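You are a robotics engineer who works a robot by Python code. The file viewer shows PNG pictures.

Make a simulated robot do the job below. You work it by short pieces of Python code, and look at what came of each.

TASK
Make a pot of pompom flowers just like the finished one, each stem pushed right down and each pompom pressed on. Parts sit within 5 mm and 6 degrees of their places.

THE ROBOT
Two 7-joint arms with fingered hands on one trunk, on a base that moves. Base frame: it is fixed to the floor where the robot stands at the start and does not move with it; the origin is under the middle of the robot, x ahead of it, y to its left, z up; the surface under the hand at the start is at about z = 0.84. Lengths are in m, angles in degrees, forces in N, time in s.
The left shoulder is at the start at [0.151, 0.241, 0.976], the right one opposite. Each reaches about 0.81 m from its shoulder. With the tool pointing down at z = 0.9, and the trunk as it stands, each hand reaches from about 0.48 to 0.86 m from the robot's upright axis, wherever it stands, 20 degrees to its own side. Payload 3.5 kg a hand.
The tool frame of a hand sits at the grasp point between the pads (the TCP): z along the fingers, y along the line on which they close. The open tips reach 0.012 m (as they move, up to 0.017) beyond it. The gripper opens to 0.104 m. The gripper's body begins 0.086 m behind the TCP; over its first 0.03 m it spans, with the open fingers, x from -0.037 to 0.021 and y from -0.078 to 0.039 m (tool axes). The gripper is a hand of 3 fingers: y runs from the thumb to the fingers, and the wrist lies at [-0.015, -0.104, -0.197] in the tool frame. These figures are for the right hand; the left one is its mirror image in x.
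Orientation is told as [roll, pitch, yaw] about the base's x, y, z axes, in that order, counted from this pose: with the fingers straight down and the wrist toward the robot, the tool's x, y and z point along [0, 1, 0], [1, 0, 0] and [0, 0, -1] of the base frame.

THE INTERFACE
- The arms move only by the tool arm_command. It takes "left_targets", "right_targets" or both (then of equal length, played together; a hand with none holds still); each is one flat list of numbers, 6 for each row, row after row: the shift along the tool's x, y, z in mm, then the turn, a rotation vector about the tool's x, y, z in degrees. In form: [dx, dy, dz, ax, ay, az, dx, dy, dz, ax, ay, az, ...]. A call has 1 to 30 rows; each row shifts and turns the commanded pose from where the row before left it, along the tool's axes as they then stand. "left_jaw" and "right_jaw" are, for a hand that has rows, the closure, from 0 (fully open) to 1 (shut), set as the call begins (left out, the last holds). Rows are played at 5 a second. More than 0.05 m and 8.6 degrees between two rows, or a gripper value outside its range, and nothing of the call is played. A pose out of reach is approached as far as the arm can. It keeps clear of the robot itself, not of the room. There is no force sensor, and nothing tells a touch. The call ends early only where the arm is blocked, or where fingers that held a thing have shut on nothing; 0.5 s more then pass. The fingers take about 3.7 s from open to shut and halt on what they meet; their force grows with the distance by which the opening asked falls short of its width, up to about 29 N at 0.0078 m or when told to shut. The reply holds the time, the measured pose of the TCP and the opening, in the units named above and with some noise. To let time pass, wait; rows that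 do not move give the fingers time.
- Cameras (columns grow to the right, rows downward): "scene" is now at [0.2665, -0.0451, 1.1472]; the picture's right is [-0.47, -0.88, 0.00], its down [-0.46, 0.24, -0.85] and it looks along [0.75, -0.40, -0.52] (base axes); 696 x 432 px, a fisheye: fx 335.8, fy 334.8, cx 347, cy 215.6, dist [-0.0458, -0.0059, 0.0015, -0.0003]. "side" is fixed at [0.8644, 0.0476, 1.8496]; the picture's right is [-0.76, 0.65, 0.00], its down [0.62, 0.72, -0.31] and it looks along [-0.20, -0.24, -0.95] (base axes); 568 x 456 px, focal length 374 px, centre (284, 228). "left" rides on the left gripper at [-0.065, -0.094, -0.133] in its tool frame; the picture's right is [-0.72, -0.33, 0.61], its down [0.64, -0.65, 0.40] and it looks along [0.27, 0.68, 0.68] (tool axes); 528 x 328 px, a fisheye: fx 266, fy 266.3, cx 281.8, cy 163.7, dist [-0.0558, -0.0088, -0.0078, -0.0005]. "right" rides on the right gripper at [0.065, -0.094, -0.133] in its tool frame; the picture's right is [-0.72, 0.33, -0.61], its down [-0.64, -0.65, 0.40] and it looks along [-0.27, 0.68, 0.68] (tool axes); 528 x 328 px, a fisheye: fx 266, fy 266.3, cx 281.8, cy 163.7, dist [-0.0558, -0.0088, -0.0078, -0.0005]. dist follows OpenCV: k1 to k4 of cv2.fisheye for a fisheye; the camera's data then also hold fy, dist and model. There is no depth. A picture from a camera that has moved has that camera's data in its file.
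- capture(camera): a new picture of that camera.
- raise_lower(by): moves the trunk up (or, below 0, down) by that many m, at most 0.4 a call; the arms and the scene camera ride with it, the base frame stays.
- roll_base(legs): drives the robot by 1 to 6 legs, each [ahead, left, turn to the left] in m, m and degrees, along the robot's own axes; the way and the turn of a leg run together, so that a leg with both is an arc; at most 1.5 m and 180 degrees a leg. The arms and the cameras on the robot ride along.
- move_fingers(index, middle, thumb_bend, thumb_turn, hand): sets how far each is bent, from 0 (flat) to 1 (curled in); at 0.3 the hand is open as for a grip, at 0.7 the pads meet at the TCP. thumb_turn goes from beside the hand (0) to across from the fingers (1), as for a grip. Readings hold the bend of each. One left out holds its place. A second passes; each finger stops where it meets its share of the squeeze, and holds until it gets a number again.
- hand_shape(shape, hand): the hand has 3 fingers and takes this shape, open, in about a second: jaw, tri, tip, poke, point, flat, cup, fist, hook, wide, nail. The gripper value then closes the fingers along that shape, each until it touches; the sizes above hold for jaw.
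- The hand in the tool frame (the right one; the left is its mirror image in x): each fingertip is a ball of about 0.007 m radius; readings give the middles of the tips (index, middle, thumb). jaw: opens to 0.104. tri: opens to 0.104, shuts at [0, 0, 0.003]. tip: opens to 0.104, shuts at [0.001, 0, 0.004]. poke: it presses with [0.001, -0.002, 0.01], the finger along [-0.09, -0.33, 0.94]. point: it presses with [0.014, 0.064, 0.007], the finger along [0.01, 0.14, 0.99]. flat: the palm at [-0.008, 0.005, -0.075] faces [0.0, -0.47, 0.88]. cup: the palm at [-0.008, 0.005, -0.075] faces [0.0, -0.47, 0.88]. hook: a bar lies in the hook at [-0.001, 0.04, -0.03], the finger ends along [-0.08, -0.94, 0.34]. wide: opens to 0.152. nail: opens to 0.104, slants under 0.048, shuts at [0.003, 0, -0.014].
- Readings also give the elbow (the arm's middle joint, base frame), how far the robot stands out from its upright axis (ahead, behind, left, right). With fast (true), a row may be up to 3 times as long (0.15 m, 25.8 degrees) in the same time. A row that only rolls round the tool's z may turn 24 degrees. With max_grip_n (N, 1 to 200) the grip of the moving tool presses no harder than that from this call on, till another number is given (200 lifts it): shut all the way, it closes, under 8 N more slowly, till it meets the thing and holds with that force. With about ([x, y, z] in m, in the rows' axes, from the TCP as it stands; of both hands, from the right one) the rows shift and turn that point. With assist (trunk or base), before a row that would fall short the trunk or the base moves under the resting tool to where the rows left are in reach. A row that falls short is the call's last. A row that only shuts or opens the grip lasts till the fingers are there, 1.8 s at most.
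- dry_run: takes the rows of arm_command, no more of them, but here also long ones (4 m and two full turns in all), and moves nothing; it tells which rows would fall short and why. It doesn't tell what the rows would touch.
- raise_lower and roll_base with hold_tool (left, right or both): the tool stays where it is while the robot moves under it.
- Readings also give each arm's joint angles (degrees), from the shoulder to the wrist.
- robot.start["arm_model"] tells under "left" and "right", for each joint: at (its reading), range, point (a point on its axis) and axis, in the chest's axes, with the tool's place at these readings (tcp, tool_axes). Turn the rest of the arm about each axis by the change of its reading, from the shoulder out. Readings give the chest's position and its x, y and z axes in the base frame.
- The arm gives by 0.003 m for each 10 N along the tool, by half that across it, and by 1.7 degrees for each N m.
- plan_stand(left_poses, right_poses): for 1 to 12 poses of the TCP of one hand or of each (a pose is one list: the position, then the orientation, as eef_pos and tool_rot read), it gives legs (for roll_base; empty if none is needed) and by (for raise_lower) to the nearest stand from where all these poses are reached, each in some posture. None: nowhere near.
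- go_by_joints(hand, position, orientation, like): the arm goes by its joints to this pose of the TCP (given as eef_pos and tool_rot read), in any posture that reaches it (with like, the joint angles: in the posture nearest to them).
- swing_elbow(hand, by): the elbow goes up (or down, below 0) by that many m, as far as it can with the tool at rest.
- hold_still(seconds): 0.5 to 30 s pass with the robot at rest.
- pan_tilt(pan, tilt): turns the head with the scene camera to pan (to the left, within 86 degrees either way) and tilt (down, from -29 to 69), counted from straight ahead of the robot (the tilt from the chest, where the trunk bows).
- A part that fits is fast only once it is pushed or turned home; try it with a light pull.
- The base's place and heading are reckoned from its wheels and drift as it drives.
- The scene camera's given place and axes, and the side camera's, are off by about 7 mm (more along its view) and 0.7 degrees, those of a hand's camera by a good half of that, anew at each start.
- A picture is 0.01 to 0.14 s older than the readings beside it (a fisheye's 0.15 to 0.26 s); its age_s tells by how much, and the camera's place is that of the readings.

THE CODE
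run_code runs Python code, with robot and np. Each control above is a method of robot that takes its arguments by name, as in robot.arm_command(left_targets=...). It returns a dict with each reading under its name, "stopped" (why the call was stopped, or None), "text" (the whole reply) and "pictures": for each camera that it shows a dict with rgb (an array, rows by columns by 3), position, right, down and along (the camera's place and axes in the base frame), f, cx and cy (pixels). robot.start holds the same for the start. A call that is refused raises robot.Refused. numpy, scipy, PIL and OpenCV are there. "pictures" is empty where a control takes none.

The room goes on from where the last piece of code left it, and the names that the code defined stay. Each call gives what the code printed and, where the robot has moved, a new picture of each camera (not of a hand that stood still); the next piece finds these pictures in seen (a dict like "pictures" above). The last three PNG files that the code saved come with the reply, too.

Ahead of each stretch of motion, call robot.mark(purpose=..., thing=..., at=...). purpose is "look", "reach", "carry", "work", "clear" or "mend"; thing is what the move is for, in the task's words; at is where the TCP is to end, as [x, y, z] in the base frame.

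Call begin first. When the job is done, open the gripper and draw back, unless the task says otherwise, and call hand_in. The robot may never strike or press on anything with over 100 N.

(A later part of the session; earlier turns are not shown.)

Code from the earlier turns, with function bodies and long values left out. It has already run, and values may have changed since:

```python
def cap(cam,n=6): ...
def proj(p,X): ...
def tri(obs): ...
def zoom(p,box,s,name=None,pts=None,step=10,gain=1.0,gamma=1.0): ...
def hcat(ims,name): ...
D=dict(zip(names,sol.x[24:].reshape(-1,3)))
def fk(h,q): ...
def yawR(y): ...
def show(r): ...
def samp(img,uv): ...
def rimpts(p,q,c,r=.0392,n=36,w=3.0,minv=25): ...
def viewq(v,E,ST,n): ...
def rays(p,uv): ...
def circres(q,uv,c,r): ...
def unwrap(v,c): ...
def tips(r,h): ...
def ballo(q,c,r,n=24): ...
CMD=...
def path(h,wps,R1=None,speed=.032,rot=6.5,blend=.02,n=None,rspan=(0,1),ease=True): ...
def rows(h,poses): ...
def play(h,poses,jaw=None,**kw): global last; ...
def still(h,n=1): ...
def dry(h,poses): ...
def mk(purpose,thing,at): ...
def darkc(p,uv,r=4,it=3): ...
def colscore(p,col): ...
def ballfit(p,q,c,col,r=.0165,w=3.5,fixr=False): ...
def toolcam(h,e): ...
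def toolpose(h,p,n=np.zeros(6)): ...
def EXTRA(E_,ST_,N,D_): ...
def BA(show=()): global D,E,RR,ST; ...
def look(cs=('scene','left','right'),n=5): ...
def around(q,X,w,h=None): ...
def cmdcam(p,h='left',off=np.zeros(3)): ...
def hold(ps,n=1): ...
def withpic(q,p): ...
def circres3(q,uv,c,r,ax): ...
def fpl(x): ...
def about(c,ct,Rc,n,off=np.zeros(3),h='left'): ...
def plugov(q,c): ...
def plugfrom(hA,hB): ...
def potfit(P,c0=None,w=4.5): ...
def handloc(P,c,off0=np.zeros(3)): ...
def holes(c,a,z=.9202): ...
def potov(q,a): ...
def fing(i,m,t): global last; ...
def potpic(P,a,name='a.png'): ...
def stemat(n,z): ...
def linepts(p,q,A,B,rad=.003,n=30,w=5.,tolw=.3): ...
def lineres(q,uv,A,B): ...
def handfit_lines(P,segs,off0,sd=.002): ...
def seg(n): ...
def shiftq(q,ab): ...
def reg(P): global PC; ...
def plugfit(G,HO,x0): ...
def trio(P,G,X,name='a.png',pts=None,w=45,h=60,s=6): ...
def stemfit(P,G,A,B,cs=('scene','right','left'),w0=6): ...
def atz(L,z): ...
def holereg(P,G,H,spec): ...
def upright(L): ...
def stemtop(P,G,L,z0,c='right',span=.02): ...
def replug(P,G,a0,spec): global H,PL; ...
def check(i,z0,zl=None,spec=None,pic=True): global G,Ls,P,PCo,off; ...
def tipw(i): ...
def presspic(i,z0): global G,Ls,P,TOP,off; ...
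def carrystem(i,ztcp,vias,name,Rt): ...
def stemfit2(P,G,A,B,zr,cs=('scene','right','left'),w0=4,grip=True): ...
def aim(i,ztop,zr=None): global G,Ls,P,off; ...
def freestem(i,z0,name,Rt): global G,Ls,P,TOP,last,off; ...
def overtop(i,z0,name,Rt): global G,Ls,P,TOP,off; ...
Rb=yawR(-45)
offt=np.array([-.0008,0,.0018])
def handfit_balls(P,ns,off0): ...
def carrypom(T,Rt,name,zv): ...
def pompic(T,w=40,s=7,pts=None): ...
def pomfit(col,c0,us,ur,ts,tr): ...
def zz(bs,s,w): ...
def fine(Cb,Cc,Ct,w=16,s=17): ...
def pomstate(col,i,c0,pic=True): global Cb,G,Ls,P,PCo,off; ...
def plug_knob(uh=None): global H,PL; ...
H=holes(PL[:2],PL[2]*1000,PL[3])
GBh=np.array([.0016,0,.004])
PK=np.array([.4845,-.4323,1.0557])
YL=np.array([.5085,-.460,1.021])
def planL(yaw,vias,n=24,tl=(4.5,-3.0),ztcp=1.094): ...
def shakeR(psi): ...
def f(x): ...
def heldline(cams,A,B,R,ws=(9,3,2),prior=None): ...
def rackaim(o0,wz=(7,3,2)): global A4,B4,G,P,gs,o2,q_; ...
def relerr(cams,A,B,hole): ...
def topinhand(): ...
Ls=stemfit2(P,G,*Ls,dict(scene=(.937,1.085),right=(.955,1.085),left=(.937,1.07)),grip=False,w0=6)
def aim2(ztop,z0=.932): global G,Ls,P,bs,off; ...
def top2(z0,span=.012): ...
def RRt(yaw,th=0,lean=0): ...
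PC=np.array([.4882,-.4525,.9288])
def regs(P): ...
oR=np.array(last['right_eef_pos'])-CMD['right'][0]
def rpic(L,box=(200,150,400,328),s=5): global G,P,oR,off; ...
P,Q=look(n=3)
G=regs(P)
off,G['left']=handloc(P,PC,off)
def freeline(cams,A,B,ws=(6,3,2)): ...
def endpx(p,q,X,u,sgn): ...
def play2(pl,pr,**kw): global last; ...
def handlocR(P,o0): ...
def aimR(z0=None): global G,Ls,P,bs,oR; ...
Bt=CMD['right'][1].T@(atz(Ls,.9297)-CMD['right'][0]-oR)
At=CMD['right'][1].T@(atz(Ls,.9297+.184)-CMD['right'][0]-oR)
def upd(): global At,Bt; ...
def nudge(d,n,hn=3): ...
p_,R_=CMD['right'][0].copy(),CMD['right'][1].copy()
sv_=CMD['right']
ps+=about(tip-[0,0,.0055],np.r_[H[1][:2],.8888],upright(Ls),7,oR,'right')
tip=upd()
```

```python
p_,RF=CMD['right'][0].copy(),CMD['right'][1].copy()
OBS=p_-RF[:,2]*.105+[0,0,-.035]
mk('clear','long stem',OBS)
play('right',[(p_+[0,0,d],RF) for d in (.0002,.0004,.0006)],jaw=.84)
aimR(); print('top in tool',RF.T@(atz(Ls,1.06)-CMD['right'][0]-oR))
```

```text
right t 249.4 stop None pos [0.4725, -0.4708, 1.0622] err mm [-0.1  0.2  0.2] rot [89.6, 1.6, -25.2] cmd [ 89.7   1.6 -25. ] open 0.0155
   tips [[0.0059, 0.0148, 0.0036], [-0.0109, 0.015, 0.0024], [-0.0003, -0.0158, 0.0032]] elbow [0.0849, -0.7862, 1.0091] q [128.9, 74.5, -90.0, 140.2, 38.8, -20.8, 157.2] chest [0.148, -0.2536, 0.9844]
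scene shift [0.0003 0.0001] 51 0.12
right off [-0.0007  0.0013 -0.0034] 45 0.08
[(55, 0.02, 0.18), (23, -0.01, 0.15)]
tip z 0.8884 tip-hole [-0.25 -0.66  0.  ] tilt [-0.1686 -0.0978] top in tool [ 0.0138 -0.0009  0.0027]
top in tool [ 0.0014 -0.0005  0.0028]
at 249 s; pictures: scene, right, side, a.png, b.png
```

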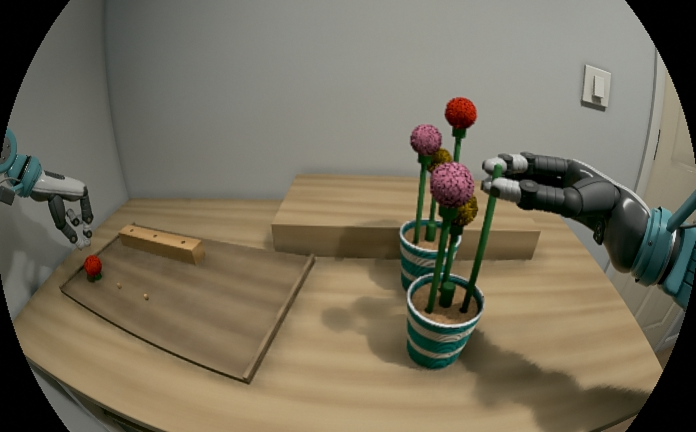

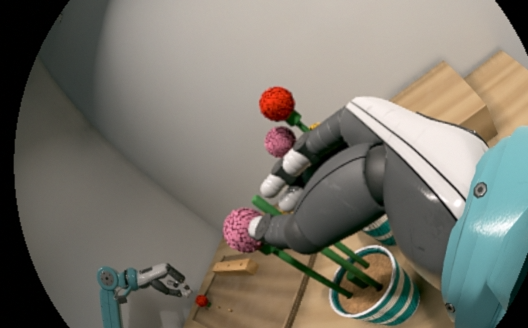

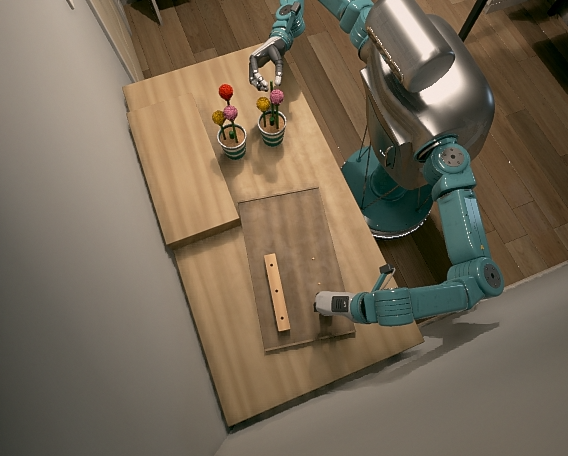

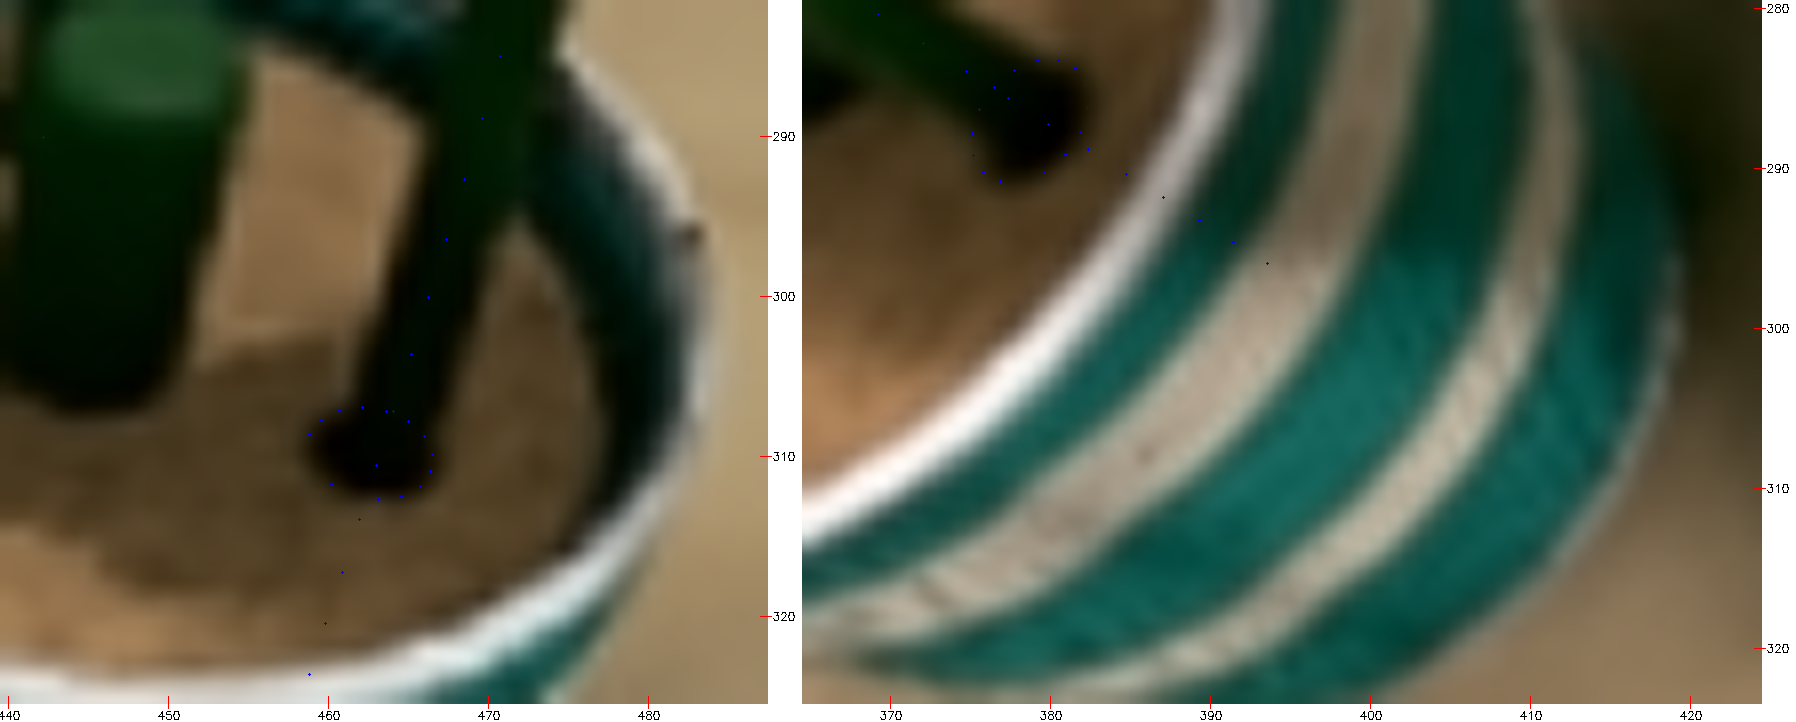

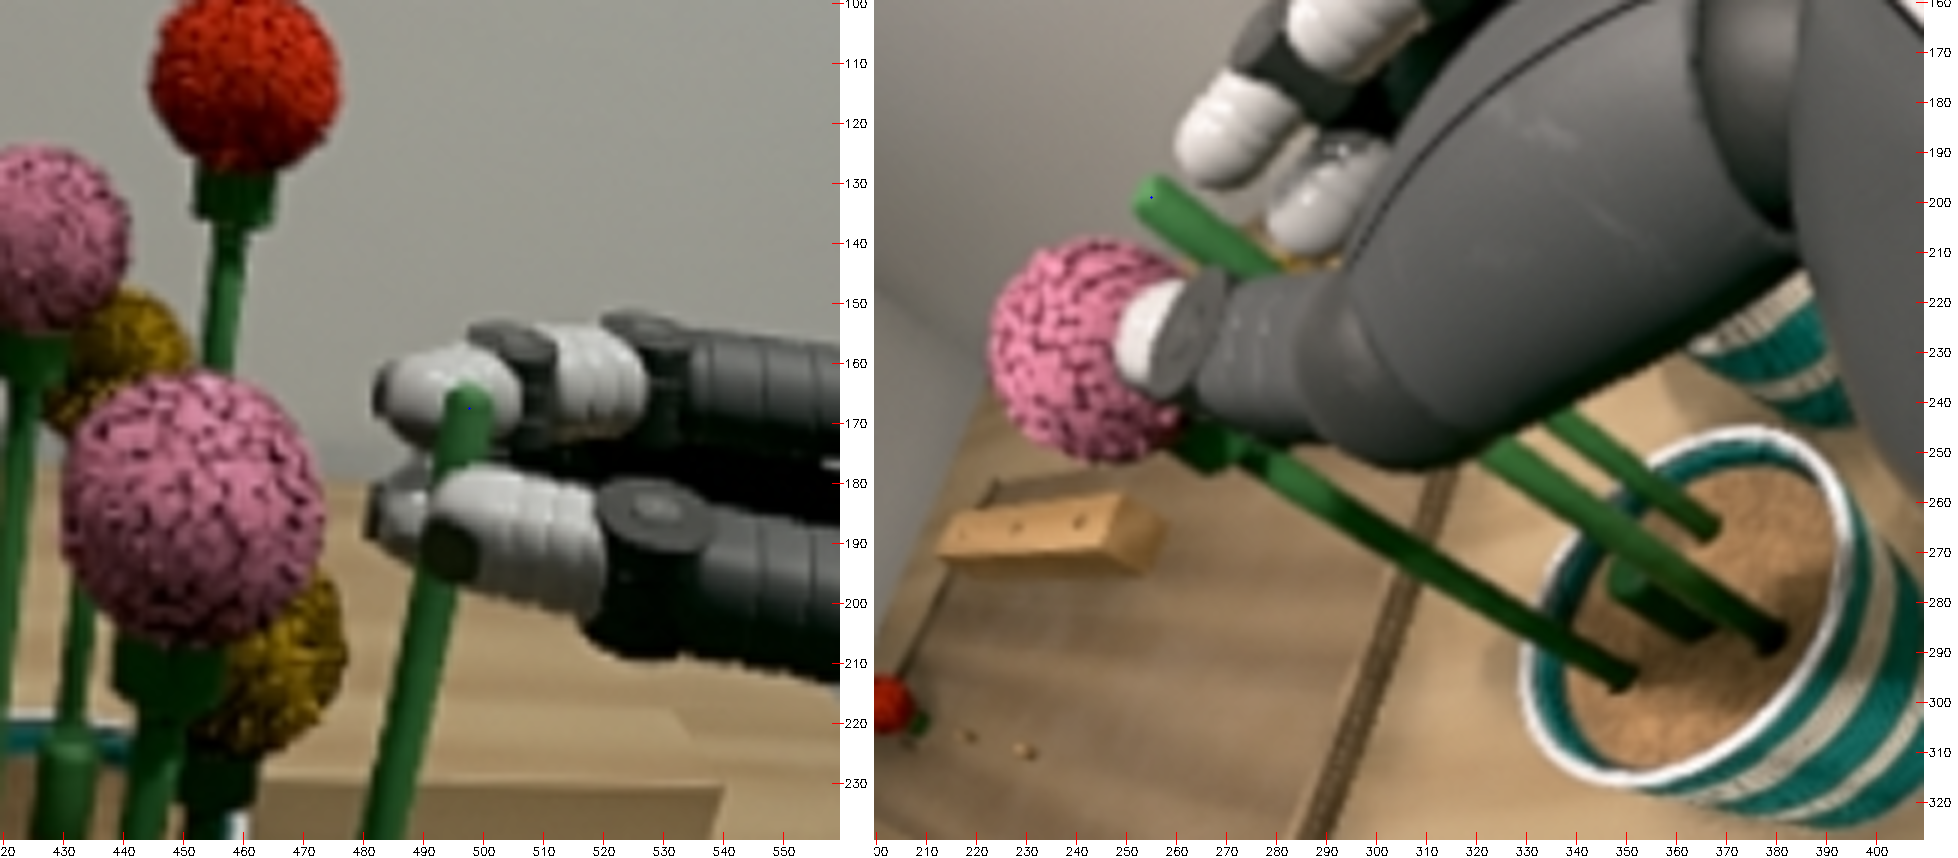

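```python
import linecache
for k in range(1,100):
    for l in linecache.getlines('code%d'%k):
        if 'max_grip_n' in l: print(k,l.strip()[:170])
p_=CMD['right'][0].copy()
ps=hold(path('right',[p_-RF[:,2]*.04,OBS],RF,blend=.012,n=8),2); print(robot.dry_run(right_targets=rows('right',ps))['text'][:60])
play('right',ps)
def reg2(left=False):
    global P,G,oR,off
    P,Q=look(n=4); G=regs(P); oR,G['right']=handlocR(P,oR)
    if left: off,G['left']=handloc(P,PC,off); print('left off',off)
reg2()
Ls=freeline(['scene','right'],atz(Ls,.923),atz(Ls,1.072)); a=Ls[1]-Ls[0]; zt=top2(1.0735); TOP=atz(Ls,zt[0]); print('tilt',np.degrees(a[:2]/a[2]),'top',TOP,'foot',atz(Ls,.8895))
for col,c0 in (('pink',PK),('yel',YL)): print(col,tri([(G[c],ballfit(P[c],G[c],c0,col,r=.0177,w=5,fixr=True)[0]) for c in ['scene','right']]))
```

```text
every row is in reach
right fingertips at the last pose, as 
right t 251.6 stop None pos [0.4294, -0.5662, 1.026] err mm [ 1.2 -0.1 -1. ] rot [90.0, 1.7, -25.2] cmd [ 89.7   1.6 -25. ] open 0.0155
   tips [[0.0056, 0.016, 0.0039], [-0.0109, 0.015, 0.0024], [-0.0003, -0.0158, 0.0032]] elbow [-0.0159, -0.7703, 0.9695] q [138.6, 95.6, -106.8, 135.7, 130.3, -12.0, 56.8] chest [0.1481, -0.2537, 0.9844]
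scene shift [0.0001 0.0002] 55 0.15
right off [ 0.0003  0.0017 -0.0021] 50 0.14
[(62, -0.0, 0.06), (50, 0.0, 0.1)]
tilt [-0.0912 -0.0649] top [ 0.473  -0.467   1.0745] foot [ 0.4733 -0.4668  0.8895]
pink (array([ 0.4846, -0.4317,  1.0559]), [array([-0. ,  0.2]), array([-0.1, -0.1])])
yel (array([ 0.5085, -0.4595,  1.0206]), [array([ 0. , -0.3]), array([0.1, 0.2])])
at 252 s; pictures: scene, right, side
```

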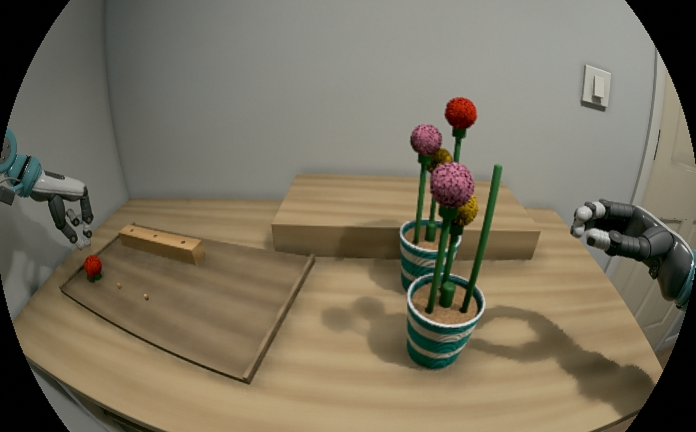

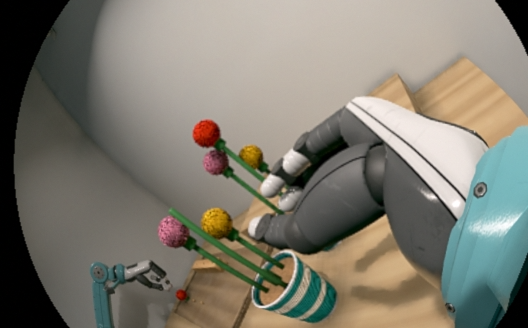

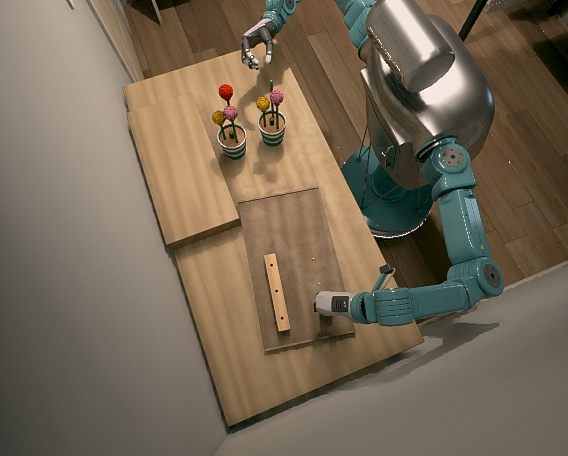

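```python
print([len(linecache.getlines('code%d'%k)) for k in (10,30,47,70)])
tgR=D['red']-Rb@[.0014,-.0003,.0042]-np.array([-.0008,0,.0016])
mk('reach','red pompom',tgR)
r=robot.hand_shape(shape='jaw',hand='left'); print(r['left_fingertips'],r['stopped'])
Pl={'left':cap('left',3)}; o_=handfit_balls(Pl,['red'],offt); print(o_)
tgR=D['red']-Rb@[.0014,-.0003,.0042]-np.r_[o_[:2],.0016]
play('left',hold(path('left',[tgR],Rb,n=6),2),jaw=.52,max_grip_n=200)
Pl={'left':cap('left',3)}; o_=handfit_balls(Pl,['red'],o_); print(o_,'ball in tool',Rb.T@(D['red']-CMD['left'][0]-o_))
q_=cmdcam(Pl['left'],off=o_); zoom(Pl['left'],(210,130,370,290),5,'a.png',pts=ballo(q_,D['red'],.0177));
```

```text
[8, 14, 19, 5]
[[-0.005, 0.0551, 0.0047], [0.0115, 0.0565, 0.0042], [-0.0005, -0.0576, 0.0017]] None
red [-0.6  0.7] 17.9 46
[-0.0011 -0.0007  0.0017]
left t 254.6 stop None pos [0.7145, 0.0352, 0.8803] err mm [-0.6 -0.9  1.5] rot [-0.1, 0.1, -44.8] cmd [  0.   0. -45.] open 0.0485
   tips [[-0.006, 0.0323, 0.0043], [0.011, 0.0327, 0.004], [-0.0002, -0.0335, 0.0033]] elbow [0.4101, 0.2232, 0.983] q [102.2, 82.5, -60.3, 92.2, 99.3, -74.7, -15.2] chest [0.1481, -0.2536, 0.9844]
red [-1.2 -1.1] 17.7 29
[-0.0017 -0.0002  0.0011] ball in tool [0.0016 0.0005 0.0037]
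at 255 s; pictures: scene, left, side, a.png
```

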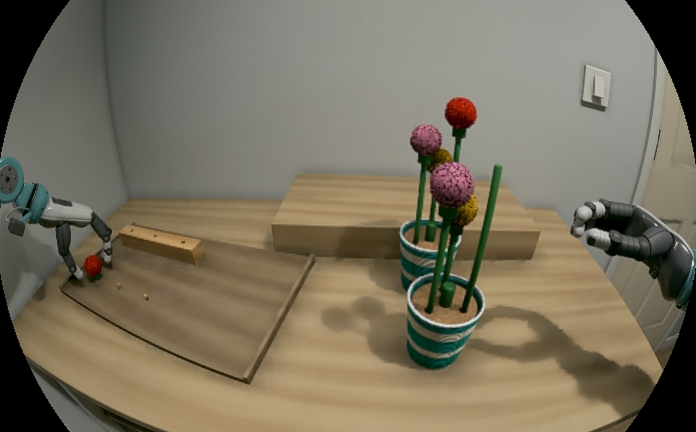

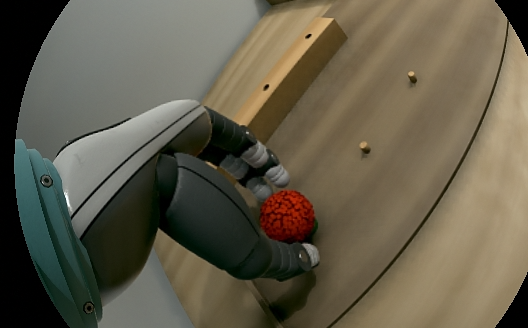

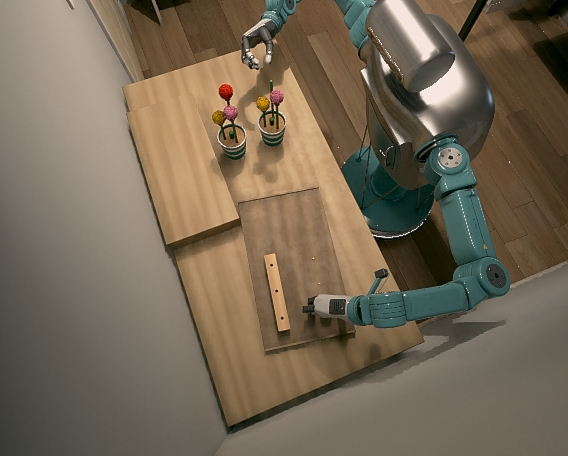

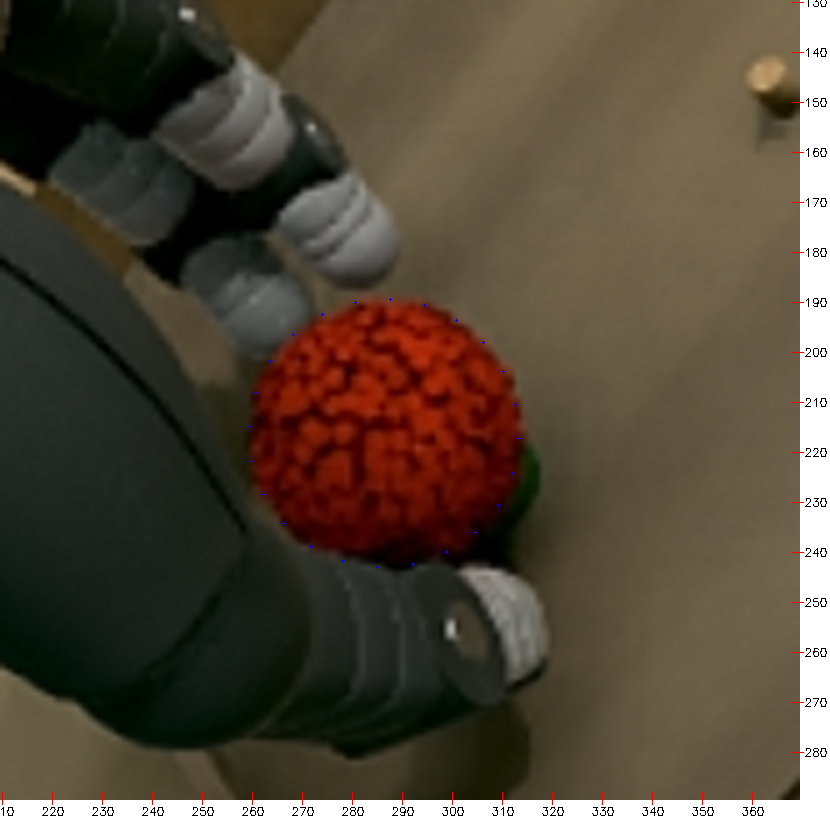

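```python
Rr=yawR(-75); offp2=np.array([-.0008,.0004,-.0008])
tg=TOP+[0,0,.0265+.007]-Rr@GBh-offp2; p_=CMD['left'][0].copy()
ps=[(p_+[0,0,d],Rb) for d in (.004,.012)]
sv_=CMD['left']; CMD['left']=list(ps[-1])
ps+=path('left',[p_+[0,0,.06],[.56,-.27,1.125],[*tg[:2],1.134],tg],Rr,blend=.013,n=26,rspan=(.12,.85)); CMD['left']=sv_
ps=hold(ps,2); t_=robot.dry_run(left_targets=rows('left',ps))['text']; print(len(ps),t_,np.linalg.norm(np.array(rows('left',ps)).reshape(-1,6)[:,:3],axis=1).max())
print(np.round([p for p,R in ps[-9:]],4))
assert t_.startswith('every row')
fing(.6,.6,.6)
mk('carry','red pompom',tg-[0,0,.017])
play('left',ps)
reg2(True); bs=pompic(TOP)
```

```text
30 every row is in reach
left fingertips at the last pose, as now bent (base frame): [[0.475, -0.501, 1.109], [0.491, -0.496, 1.109], [0.463, -0.436, 1.11]] 35.05560239861811
[[ 0.5086 -0.386   1.1303]
 [ 0.4981 -0.4097  1.1314]
 [ 0.4886 -0.4311  1.1323]
 [ 0.4804 -0.4495  1.1328]
 [ 0.4749 -0.4619  1.1296]
 [ 0.4728 -0.4666  1.1212]
 [ 0.4723 -0.4678  1.1128]
 [ 0.4723 -0.4678  1.1128]
 [ 0.4723 -0.4678  1.1128]]
fingers t 255.8 None [0.59, 0.59, 0.6, 1.0] [[-0.006, 0.0214, 0.0039], [0.011, 0.0213, 0.004], [-0.0012, -0.0211, 0.0026]] 0.0276 [-0.6 -0.9  1.6]
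left t 261.9 stop None pos [0.4714, -0.4683, 1.113] err mm [-0.9 -0.5  0.2] rot [0.0, 0.1, -74.8] cmd [  0.   0. -75.] open 0.0283
   tips [[-0.006, 0.0214, 0.0039], [0.0104, 0.0197, 0.0027], [-0.0004, -0.021, 0.002]] elbow [0.4805, -0.1407, 1.1426] q [142.8, 0.8, -63.0, 67.3, 97.7, -90.4, 21.6] chest [0.1481, -0.2537, 0.9841]
scene shift [0.     0.0002] 55 0.2
right off [ 0.0002  0.0016 -0.0022] 53 0.12
left off [-0.001  0.001 -0.002]
{'scene': (461, 98, 541, 188), 'right': (114, 152, 194, 242), 'left': (258, 176, 338, 266)}
at 262 s; pictures: scene, left, side, a.png
```

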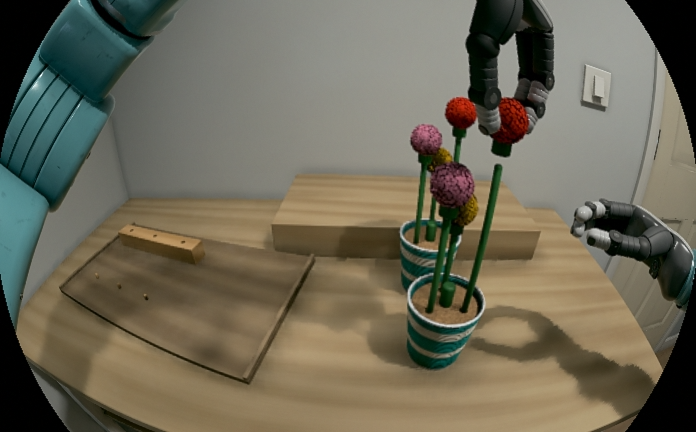

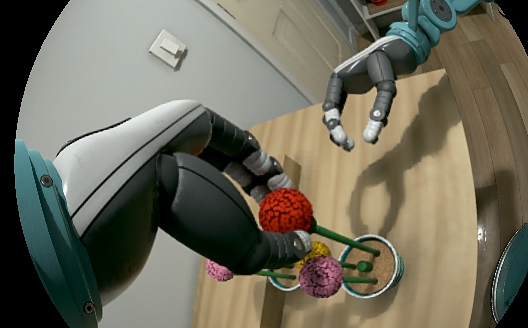

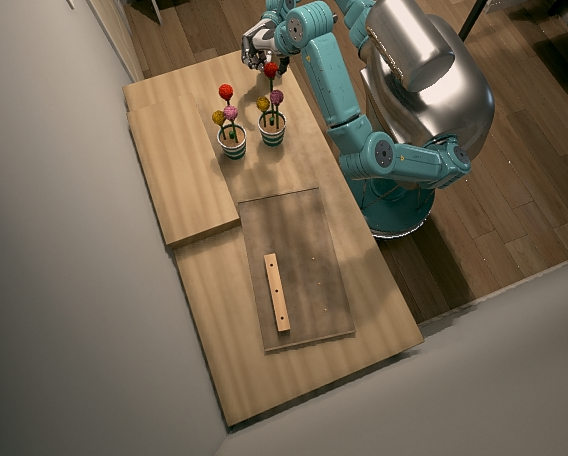

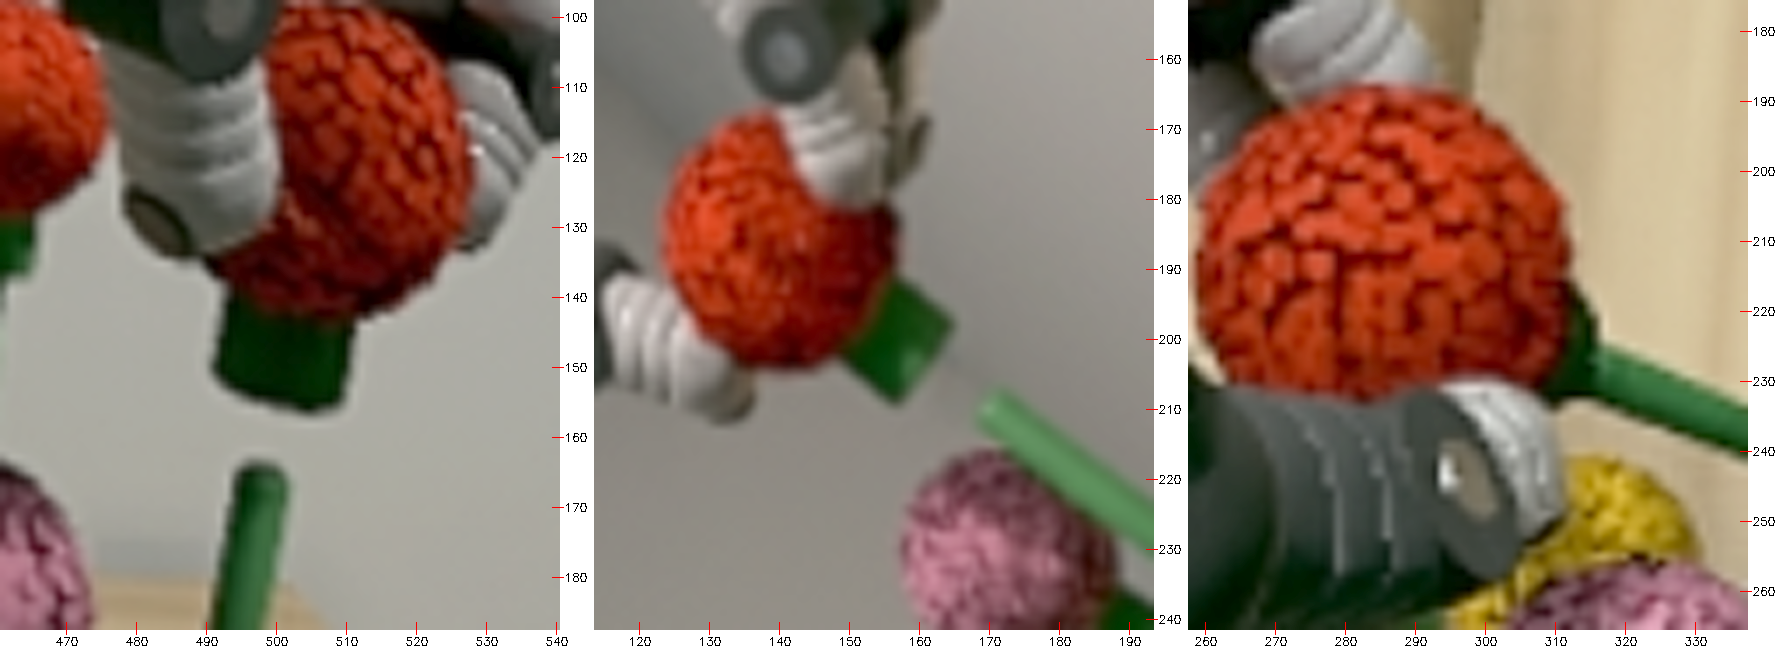

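```python
zs,zr,zl=zz(bs,7,40)
Cb,Cc,Ct=pomfit('red',CMD['left'][0]+off+Rr@GBh,zs(278,385),zr(926,363),zs(261,474),zr(988,401))
print('stem line at collar',atz(Ls,Cc[2]))
bs2=fine(Cb,Cc,Ct)
```

```text
scene [505.7171 120.6666] 9
right [140.8136 186.7371] 24
left [285.534  214.6928] 23
ball (array([ 0.4718, -0.467 ,  1.1103]), [array([-0.1,  0.8]), array([-0.4,  0.1]), array([-0.7, -0.4])]) 
collar (array([ 0.4726, -0.4667,  1.0846]), [array([-0.1,  0.4]), array([-0.2, -0.3])]) 
top (array([ 0.4736, -0.4672,  1.074 ]), [array([ 0. , -0.1]), array([0.1, 0.1])])
tilt [-1.7622 -0.6984] len 0.025645878624766957 collar-top [-1.0493  0.5161 10.5807]
stem line at collar [ 0.473  -0.467   1.0846]
{'scene': (483, 140, 515, 172), 'right': (147, 188, 179, 220), 'left': (291, 209, 323, 241)}
at 262 s; pictures: a.png
```

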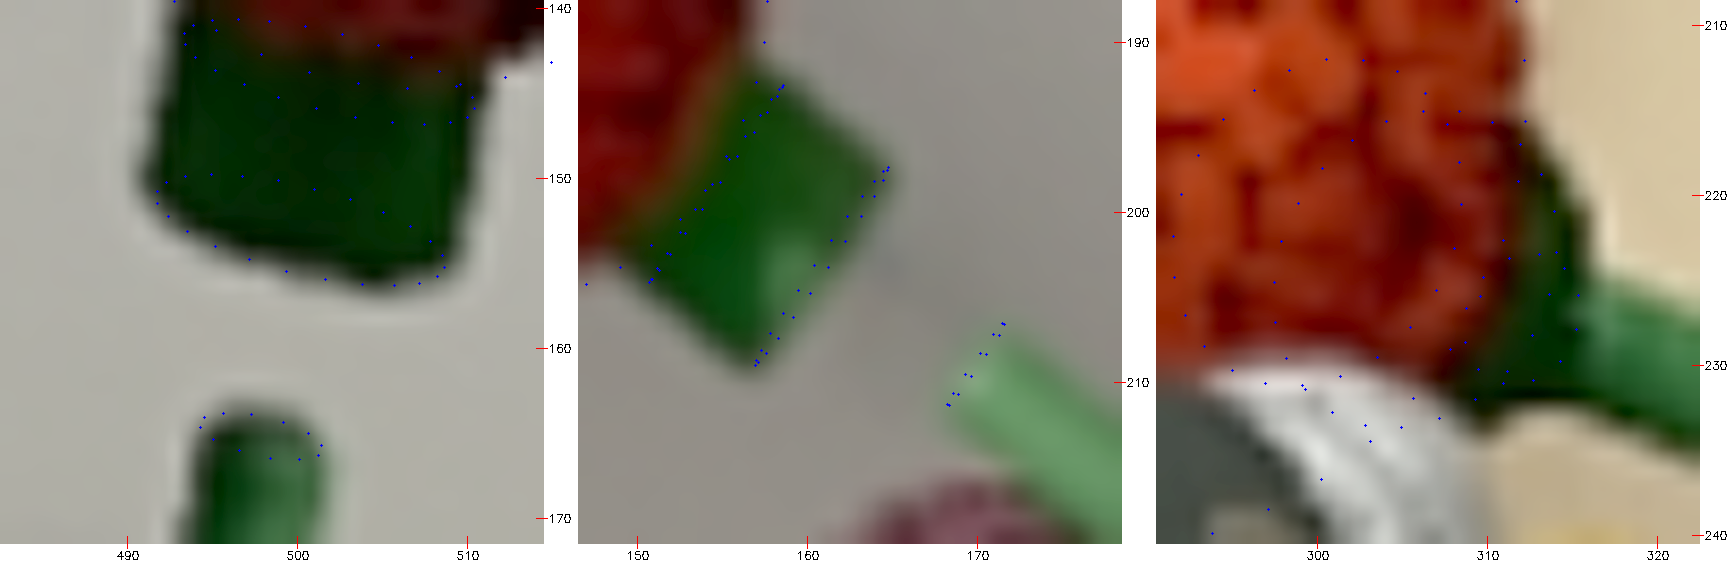

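```python
def nudgeL(d,n,hn=2):
    p_,R_=CMD['left'][0].copy(),CMD['left'][1].copy()
    play('left',hold(path('left',[p_+d],R_,n=n),hn))
def collar(c0):
    c=np.array(c0,float)
    for it in range(2):
        ob=[]
        for cam in ('scene','right'):
            q=G[cam]; I=P[cam]['rgbf'][...,2]; us=[]
            for dz in (.002,.003,.004,.005,.006):
                x=c+[0,0,dz]; l=np.cross([0,0,1],x-q['position']); l/=np.linalg.norm(l); s=np.arange(-.011,.011,.00005); g=samp(I,proj(q,x+s[:,None]*l)); m=len(s)//2; e=[]
                for sg in (-1,1):
                    h=g[m::sg]; th=(np.median(h[60:100])+np.median(h[-25:]))/2; k=90+np.argmax(h[90:]>th); e.append(s[m+sg*k])
                us.append(np.mean(e))
            ob.append((l[:2],np.median(us)))
        c[:2]+=np.linalg.solve(np.array([o[0] for o in ob]),np.array([o[1] for o in ob]))
    return c
print('before',collar(Cc))
mk('work','red pompom',np.r_[CMD['left'][0][:2],1.092])
nudgeL(np.array([.0008,-.0005,-.0086]),4)
reg2(True); Ls=freeline(['scene','right'],atz(Ls,.923),atz(Ls,1.071)); Cc2=collar(Cc+[.0005,-.0003,-.0086]); print(Cc2,(Cc2-atz(Ls,1.074))*1000)
bs2=fine(Cb+Cc2-Cc,Cc2,atz(Ls,1.074))
```

```text
before [ 0.4723 -0.4666  1.0846]
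left t 263.2 stop None pos [0.4742, -0.4695, 1.1037] err mm [ 1.1 -1.2 -0.5] rot [0.0, 0.1, -74.8] cmd [  0.   0. -75.] open 0.0283
   tips [[-0.006, 0.0214, 0.0039], [0.0104, 0.0197, 0.0027], [-0.0004, -0.021, 0.002]] elbow [0.4826, -0.1399, 1.139] q [141.6, 1.3, -63.3, 69.0, 97.1, -89.7, 22.2] chest [0.1482, -0.2537, 0.9841]
scene shift [0.0002 0.0002] 55 0.23
right off [ 0.0002  0.0014 -0.0021] 53 0.13
left off [-0.0006 -0.0001 -0.0027]
[(63, -0.0, 0.07), (35, -0.0, 0.12)]
[ 0.4739 -0.468   1.076 ] [ 0.969  -1.1545  2.0255]
{'scene': (482, 145, 514, 177), 'right': (151, 191, 183, 223), 'left': (288, 208, 320, 240)}
at 263 s; pictures: scene, left, side, a.png
```

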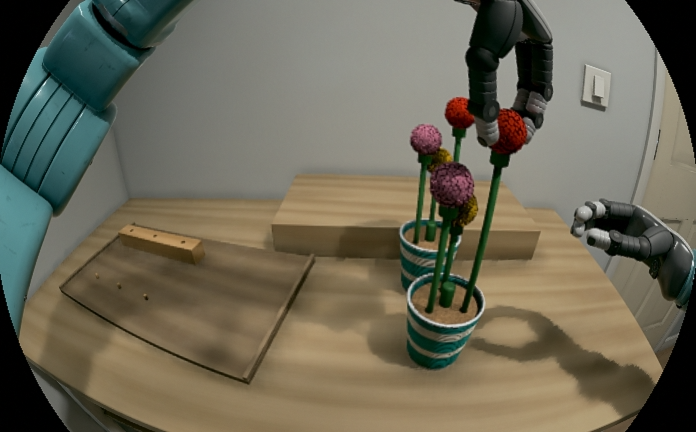

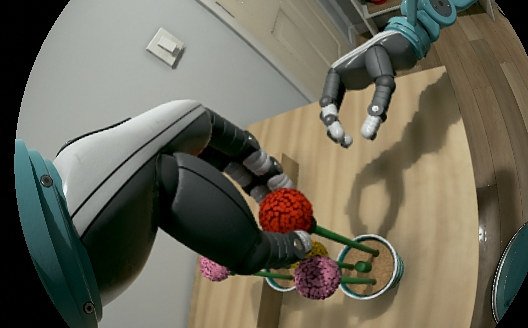

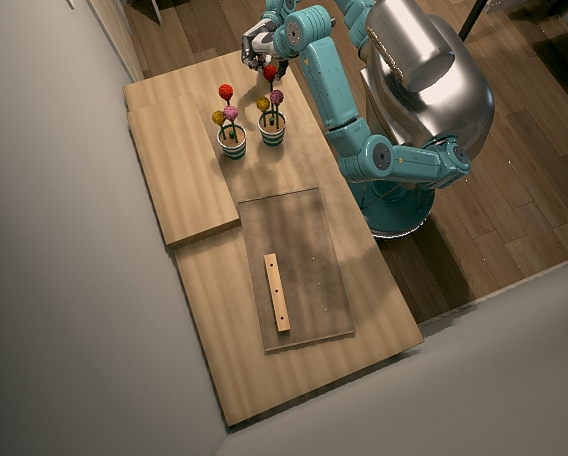

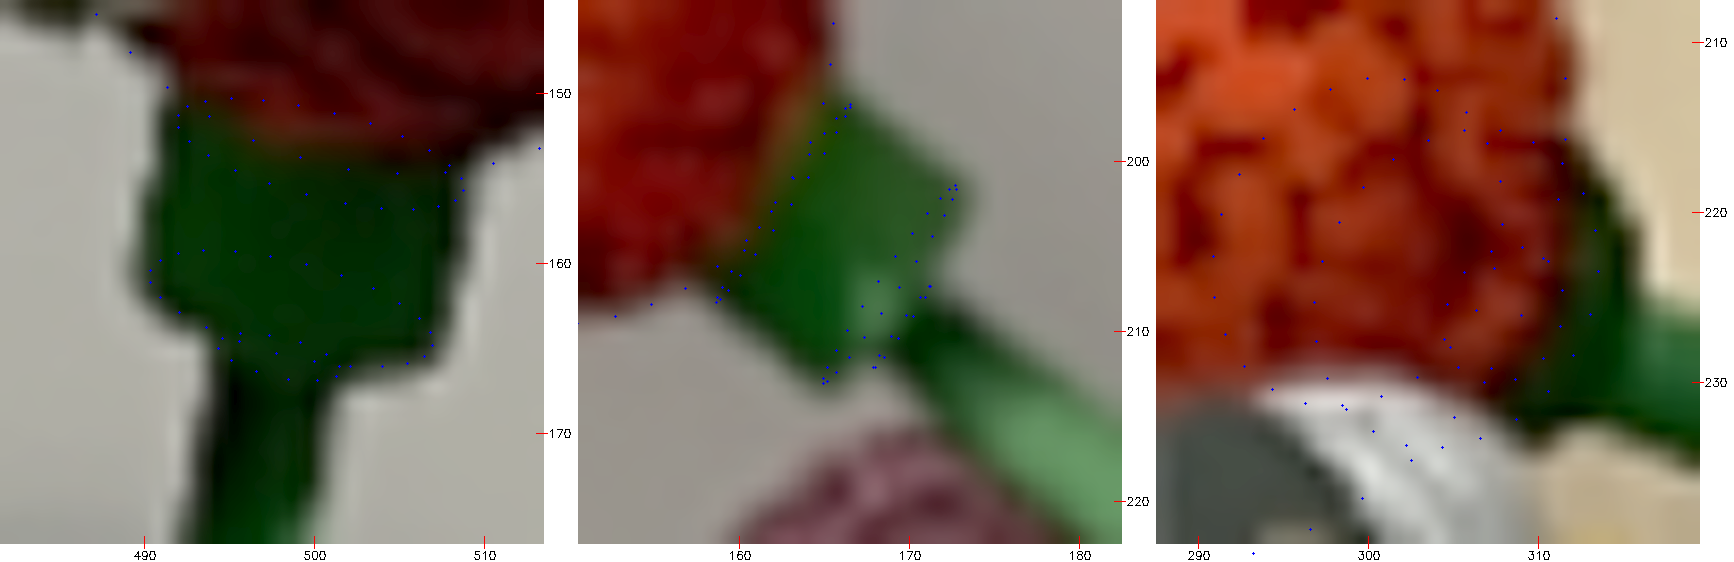

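```python
nudgeL(np.array([-.0008,.0009,-.0003]),2)
reg2(True); Ls=freeline(['scene','right'],atz(Ls,.923),atz(Ls,1.068)); Cc2=collar(Cc2+[-.0008,.0009,-.001]); print(Cc2,(Cc2-atz(Ls,1.074))*1000)
bs2=fine(Cb+Cc2-Cc,Cc2,atz(Ls,1.074))
```

```text
left t 264.1 stop None pos [0.4719, -0.4679, 1.1041] err mm [-0.4 -0.5  0.2] rot [0.0, 0.1, -74.8] cmd [  0.   0. -75.] open 0.0283
   tips [[-0.006, 0.0214, 0.0039], [0.0104, 0.0197, 0.0027], [-0.0004, -0.021, 0.002]] elbow [0.482, -0.1379, 1.1394] q [141.6, 1.5, -63.2, 69.6, 97.1, -89.8, 22.7] chest [0.1481, -0.2537, 0.9841]
scene shift [0.0001 0.0002] 56 0.21
right off [ 0.0002  0.0016 -0.0021] 54 0.13
left off [-0.0012  0.0006 -0.0021]
[(64, -0.0, 0.09), (34, 0.0, 0.08)]
[ 0.4724 -0.4666  1.075 ] [-0.5108  0.4661  1.0255]
{'scene': (482, 146, 514, 178), 'right': (151, 192, 183, 224), 'left': (288, 207, 320, 239)}
at 264 s; pictures: scene, side, a.png
```

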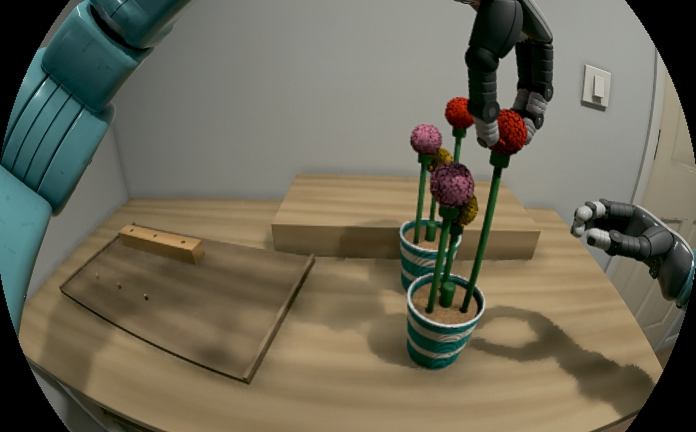

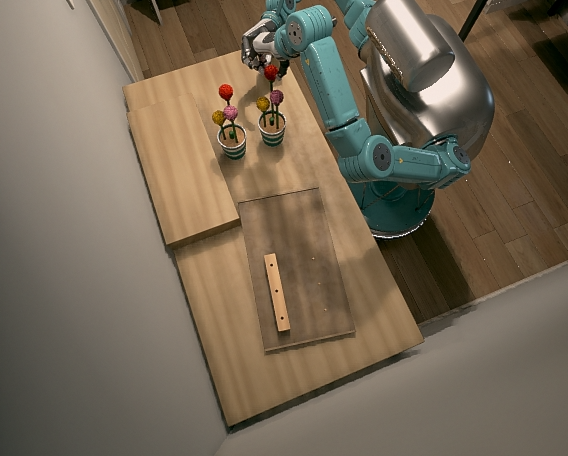

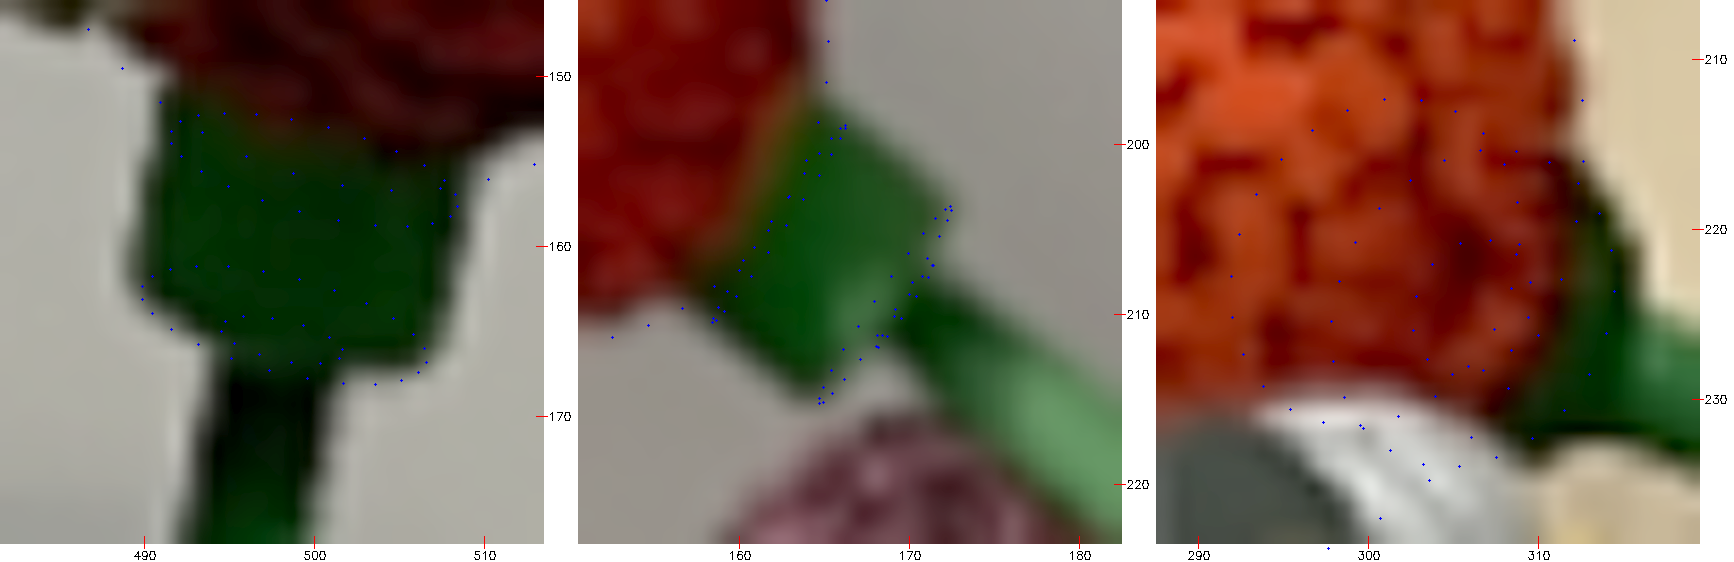

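```python
def redstate(c0,pic=True):
    global Cb,Ls
    reg2(True); Cb=np.array(c0,float)
    for it in range(2):
        Cb,e=tri([(G[c],ballfit(P[c],G[c],Cb,'red',r=.0177,w=5,fixr=True)[0]) for c in ['scene','right']])
    Ls=freeline(['scene','right'],atz(Ls,.923),atz(Ls,1.058)); a=Ls[1]-Ls[0]
    print('ball',Cb,e,'in tool',CMD['left'][1].T@(Cb-CMD['left'][0]-off),'tilt',np.degrees(a[:2]/a[2]),'foot',atz(Ls,.8895),'ball-line',(Cb-atz(Ls,Cb[2]))*1000)
    if pic:
        bs={c:around(G[c],Cb-[0,0,.015],45,48) for c in ['scene','right','left']}
        hcat([zoom(P[c],bs[c],6,gamma=.8,pts=np.vstack([ballo(G[c],Cb,.0177),proj(G[c],np.array([atz(Ls,z) for z in np.arange(1.0,1.075,.005)]))])) for c in bs],'a.png')
nudgeL(np.array([0,0,-.0065]),4)
redstate([.4724,-.467,1.095])
```

```text
left t 265.4 stop None pos [0.472, -0.4671, 1.0976] err mm [-0.3  0.3  0.2] rot [0.0, 0.1, -74.8] cmd [  0.   0. -75.] open 0.0283
   tips [[-0.006, 0.0214, 0.0039], [0.0104, 0.0197, 0.0027], [-0.0004, -0.021, 0.002]] elbow [0.4848, -0.1352, 1.1353] q [140.8, 1.9, -63.5, 71.0, 96.7, -89.3, 23.3] chest [0.1482, -0.2537, 0.9841]
scene shift [0.0001 0.0002] 55 0.23
right off [ 0.0002  0.0015 -0.0021] 53 0.14
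left off [-0.0015 -0.0001 -0.0017]
[(63, -0.0, 0.08), (38, 0.0, 0.09)]
ball [ 0.4719 -0.4681  1.0957] [array([-0. ,  0.3]), array([-0.1, -0.2])] in tool [0.0009 0.0008 0.0001] tilt [-0.3741 -0.0582] foot [ 0.4736 -0.4668  0.8895] ball-line [-0.4    -1.0783  0.    ]
at 265 s; pictures: scene, left, side, a.png
```

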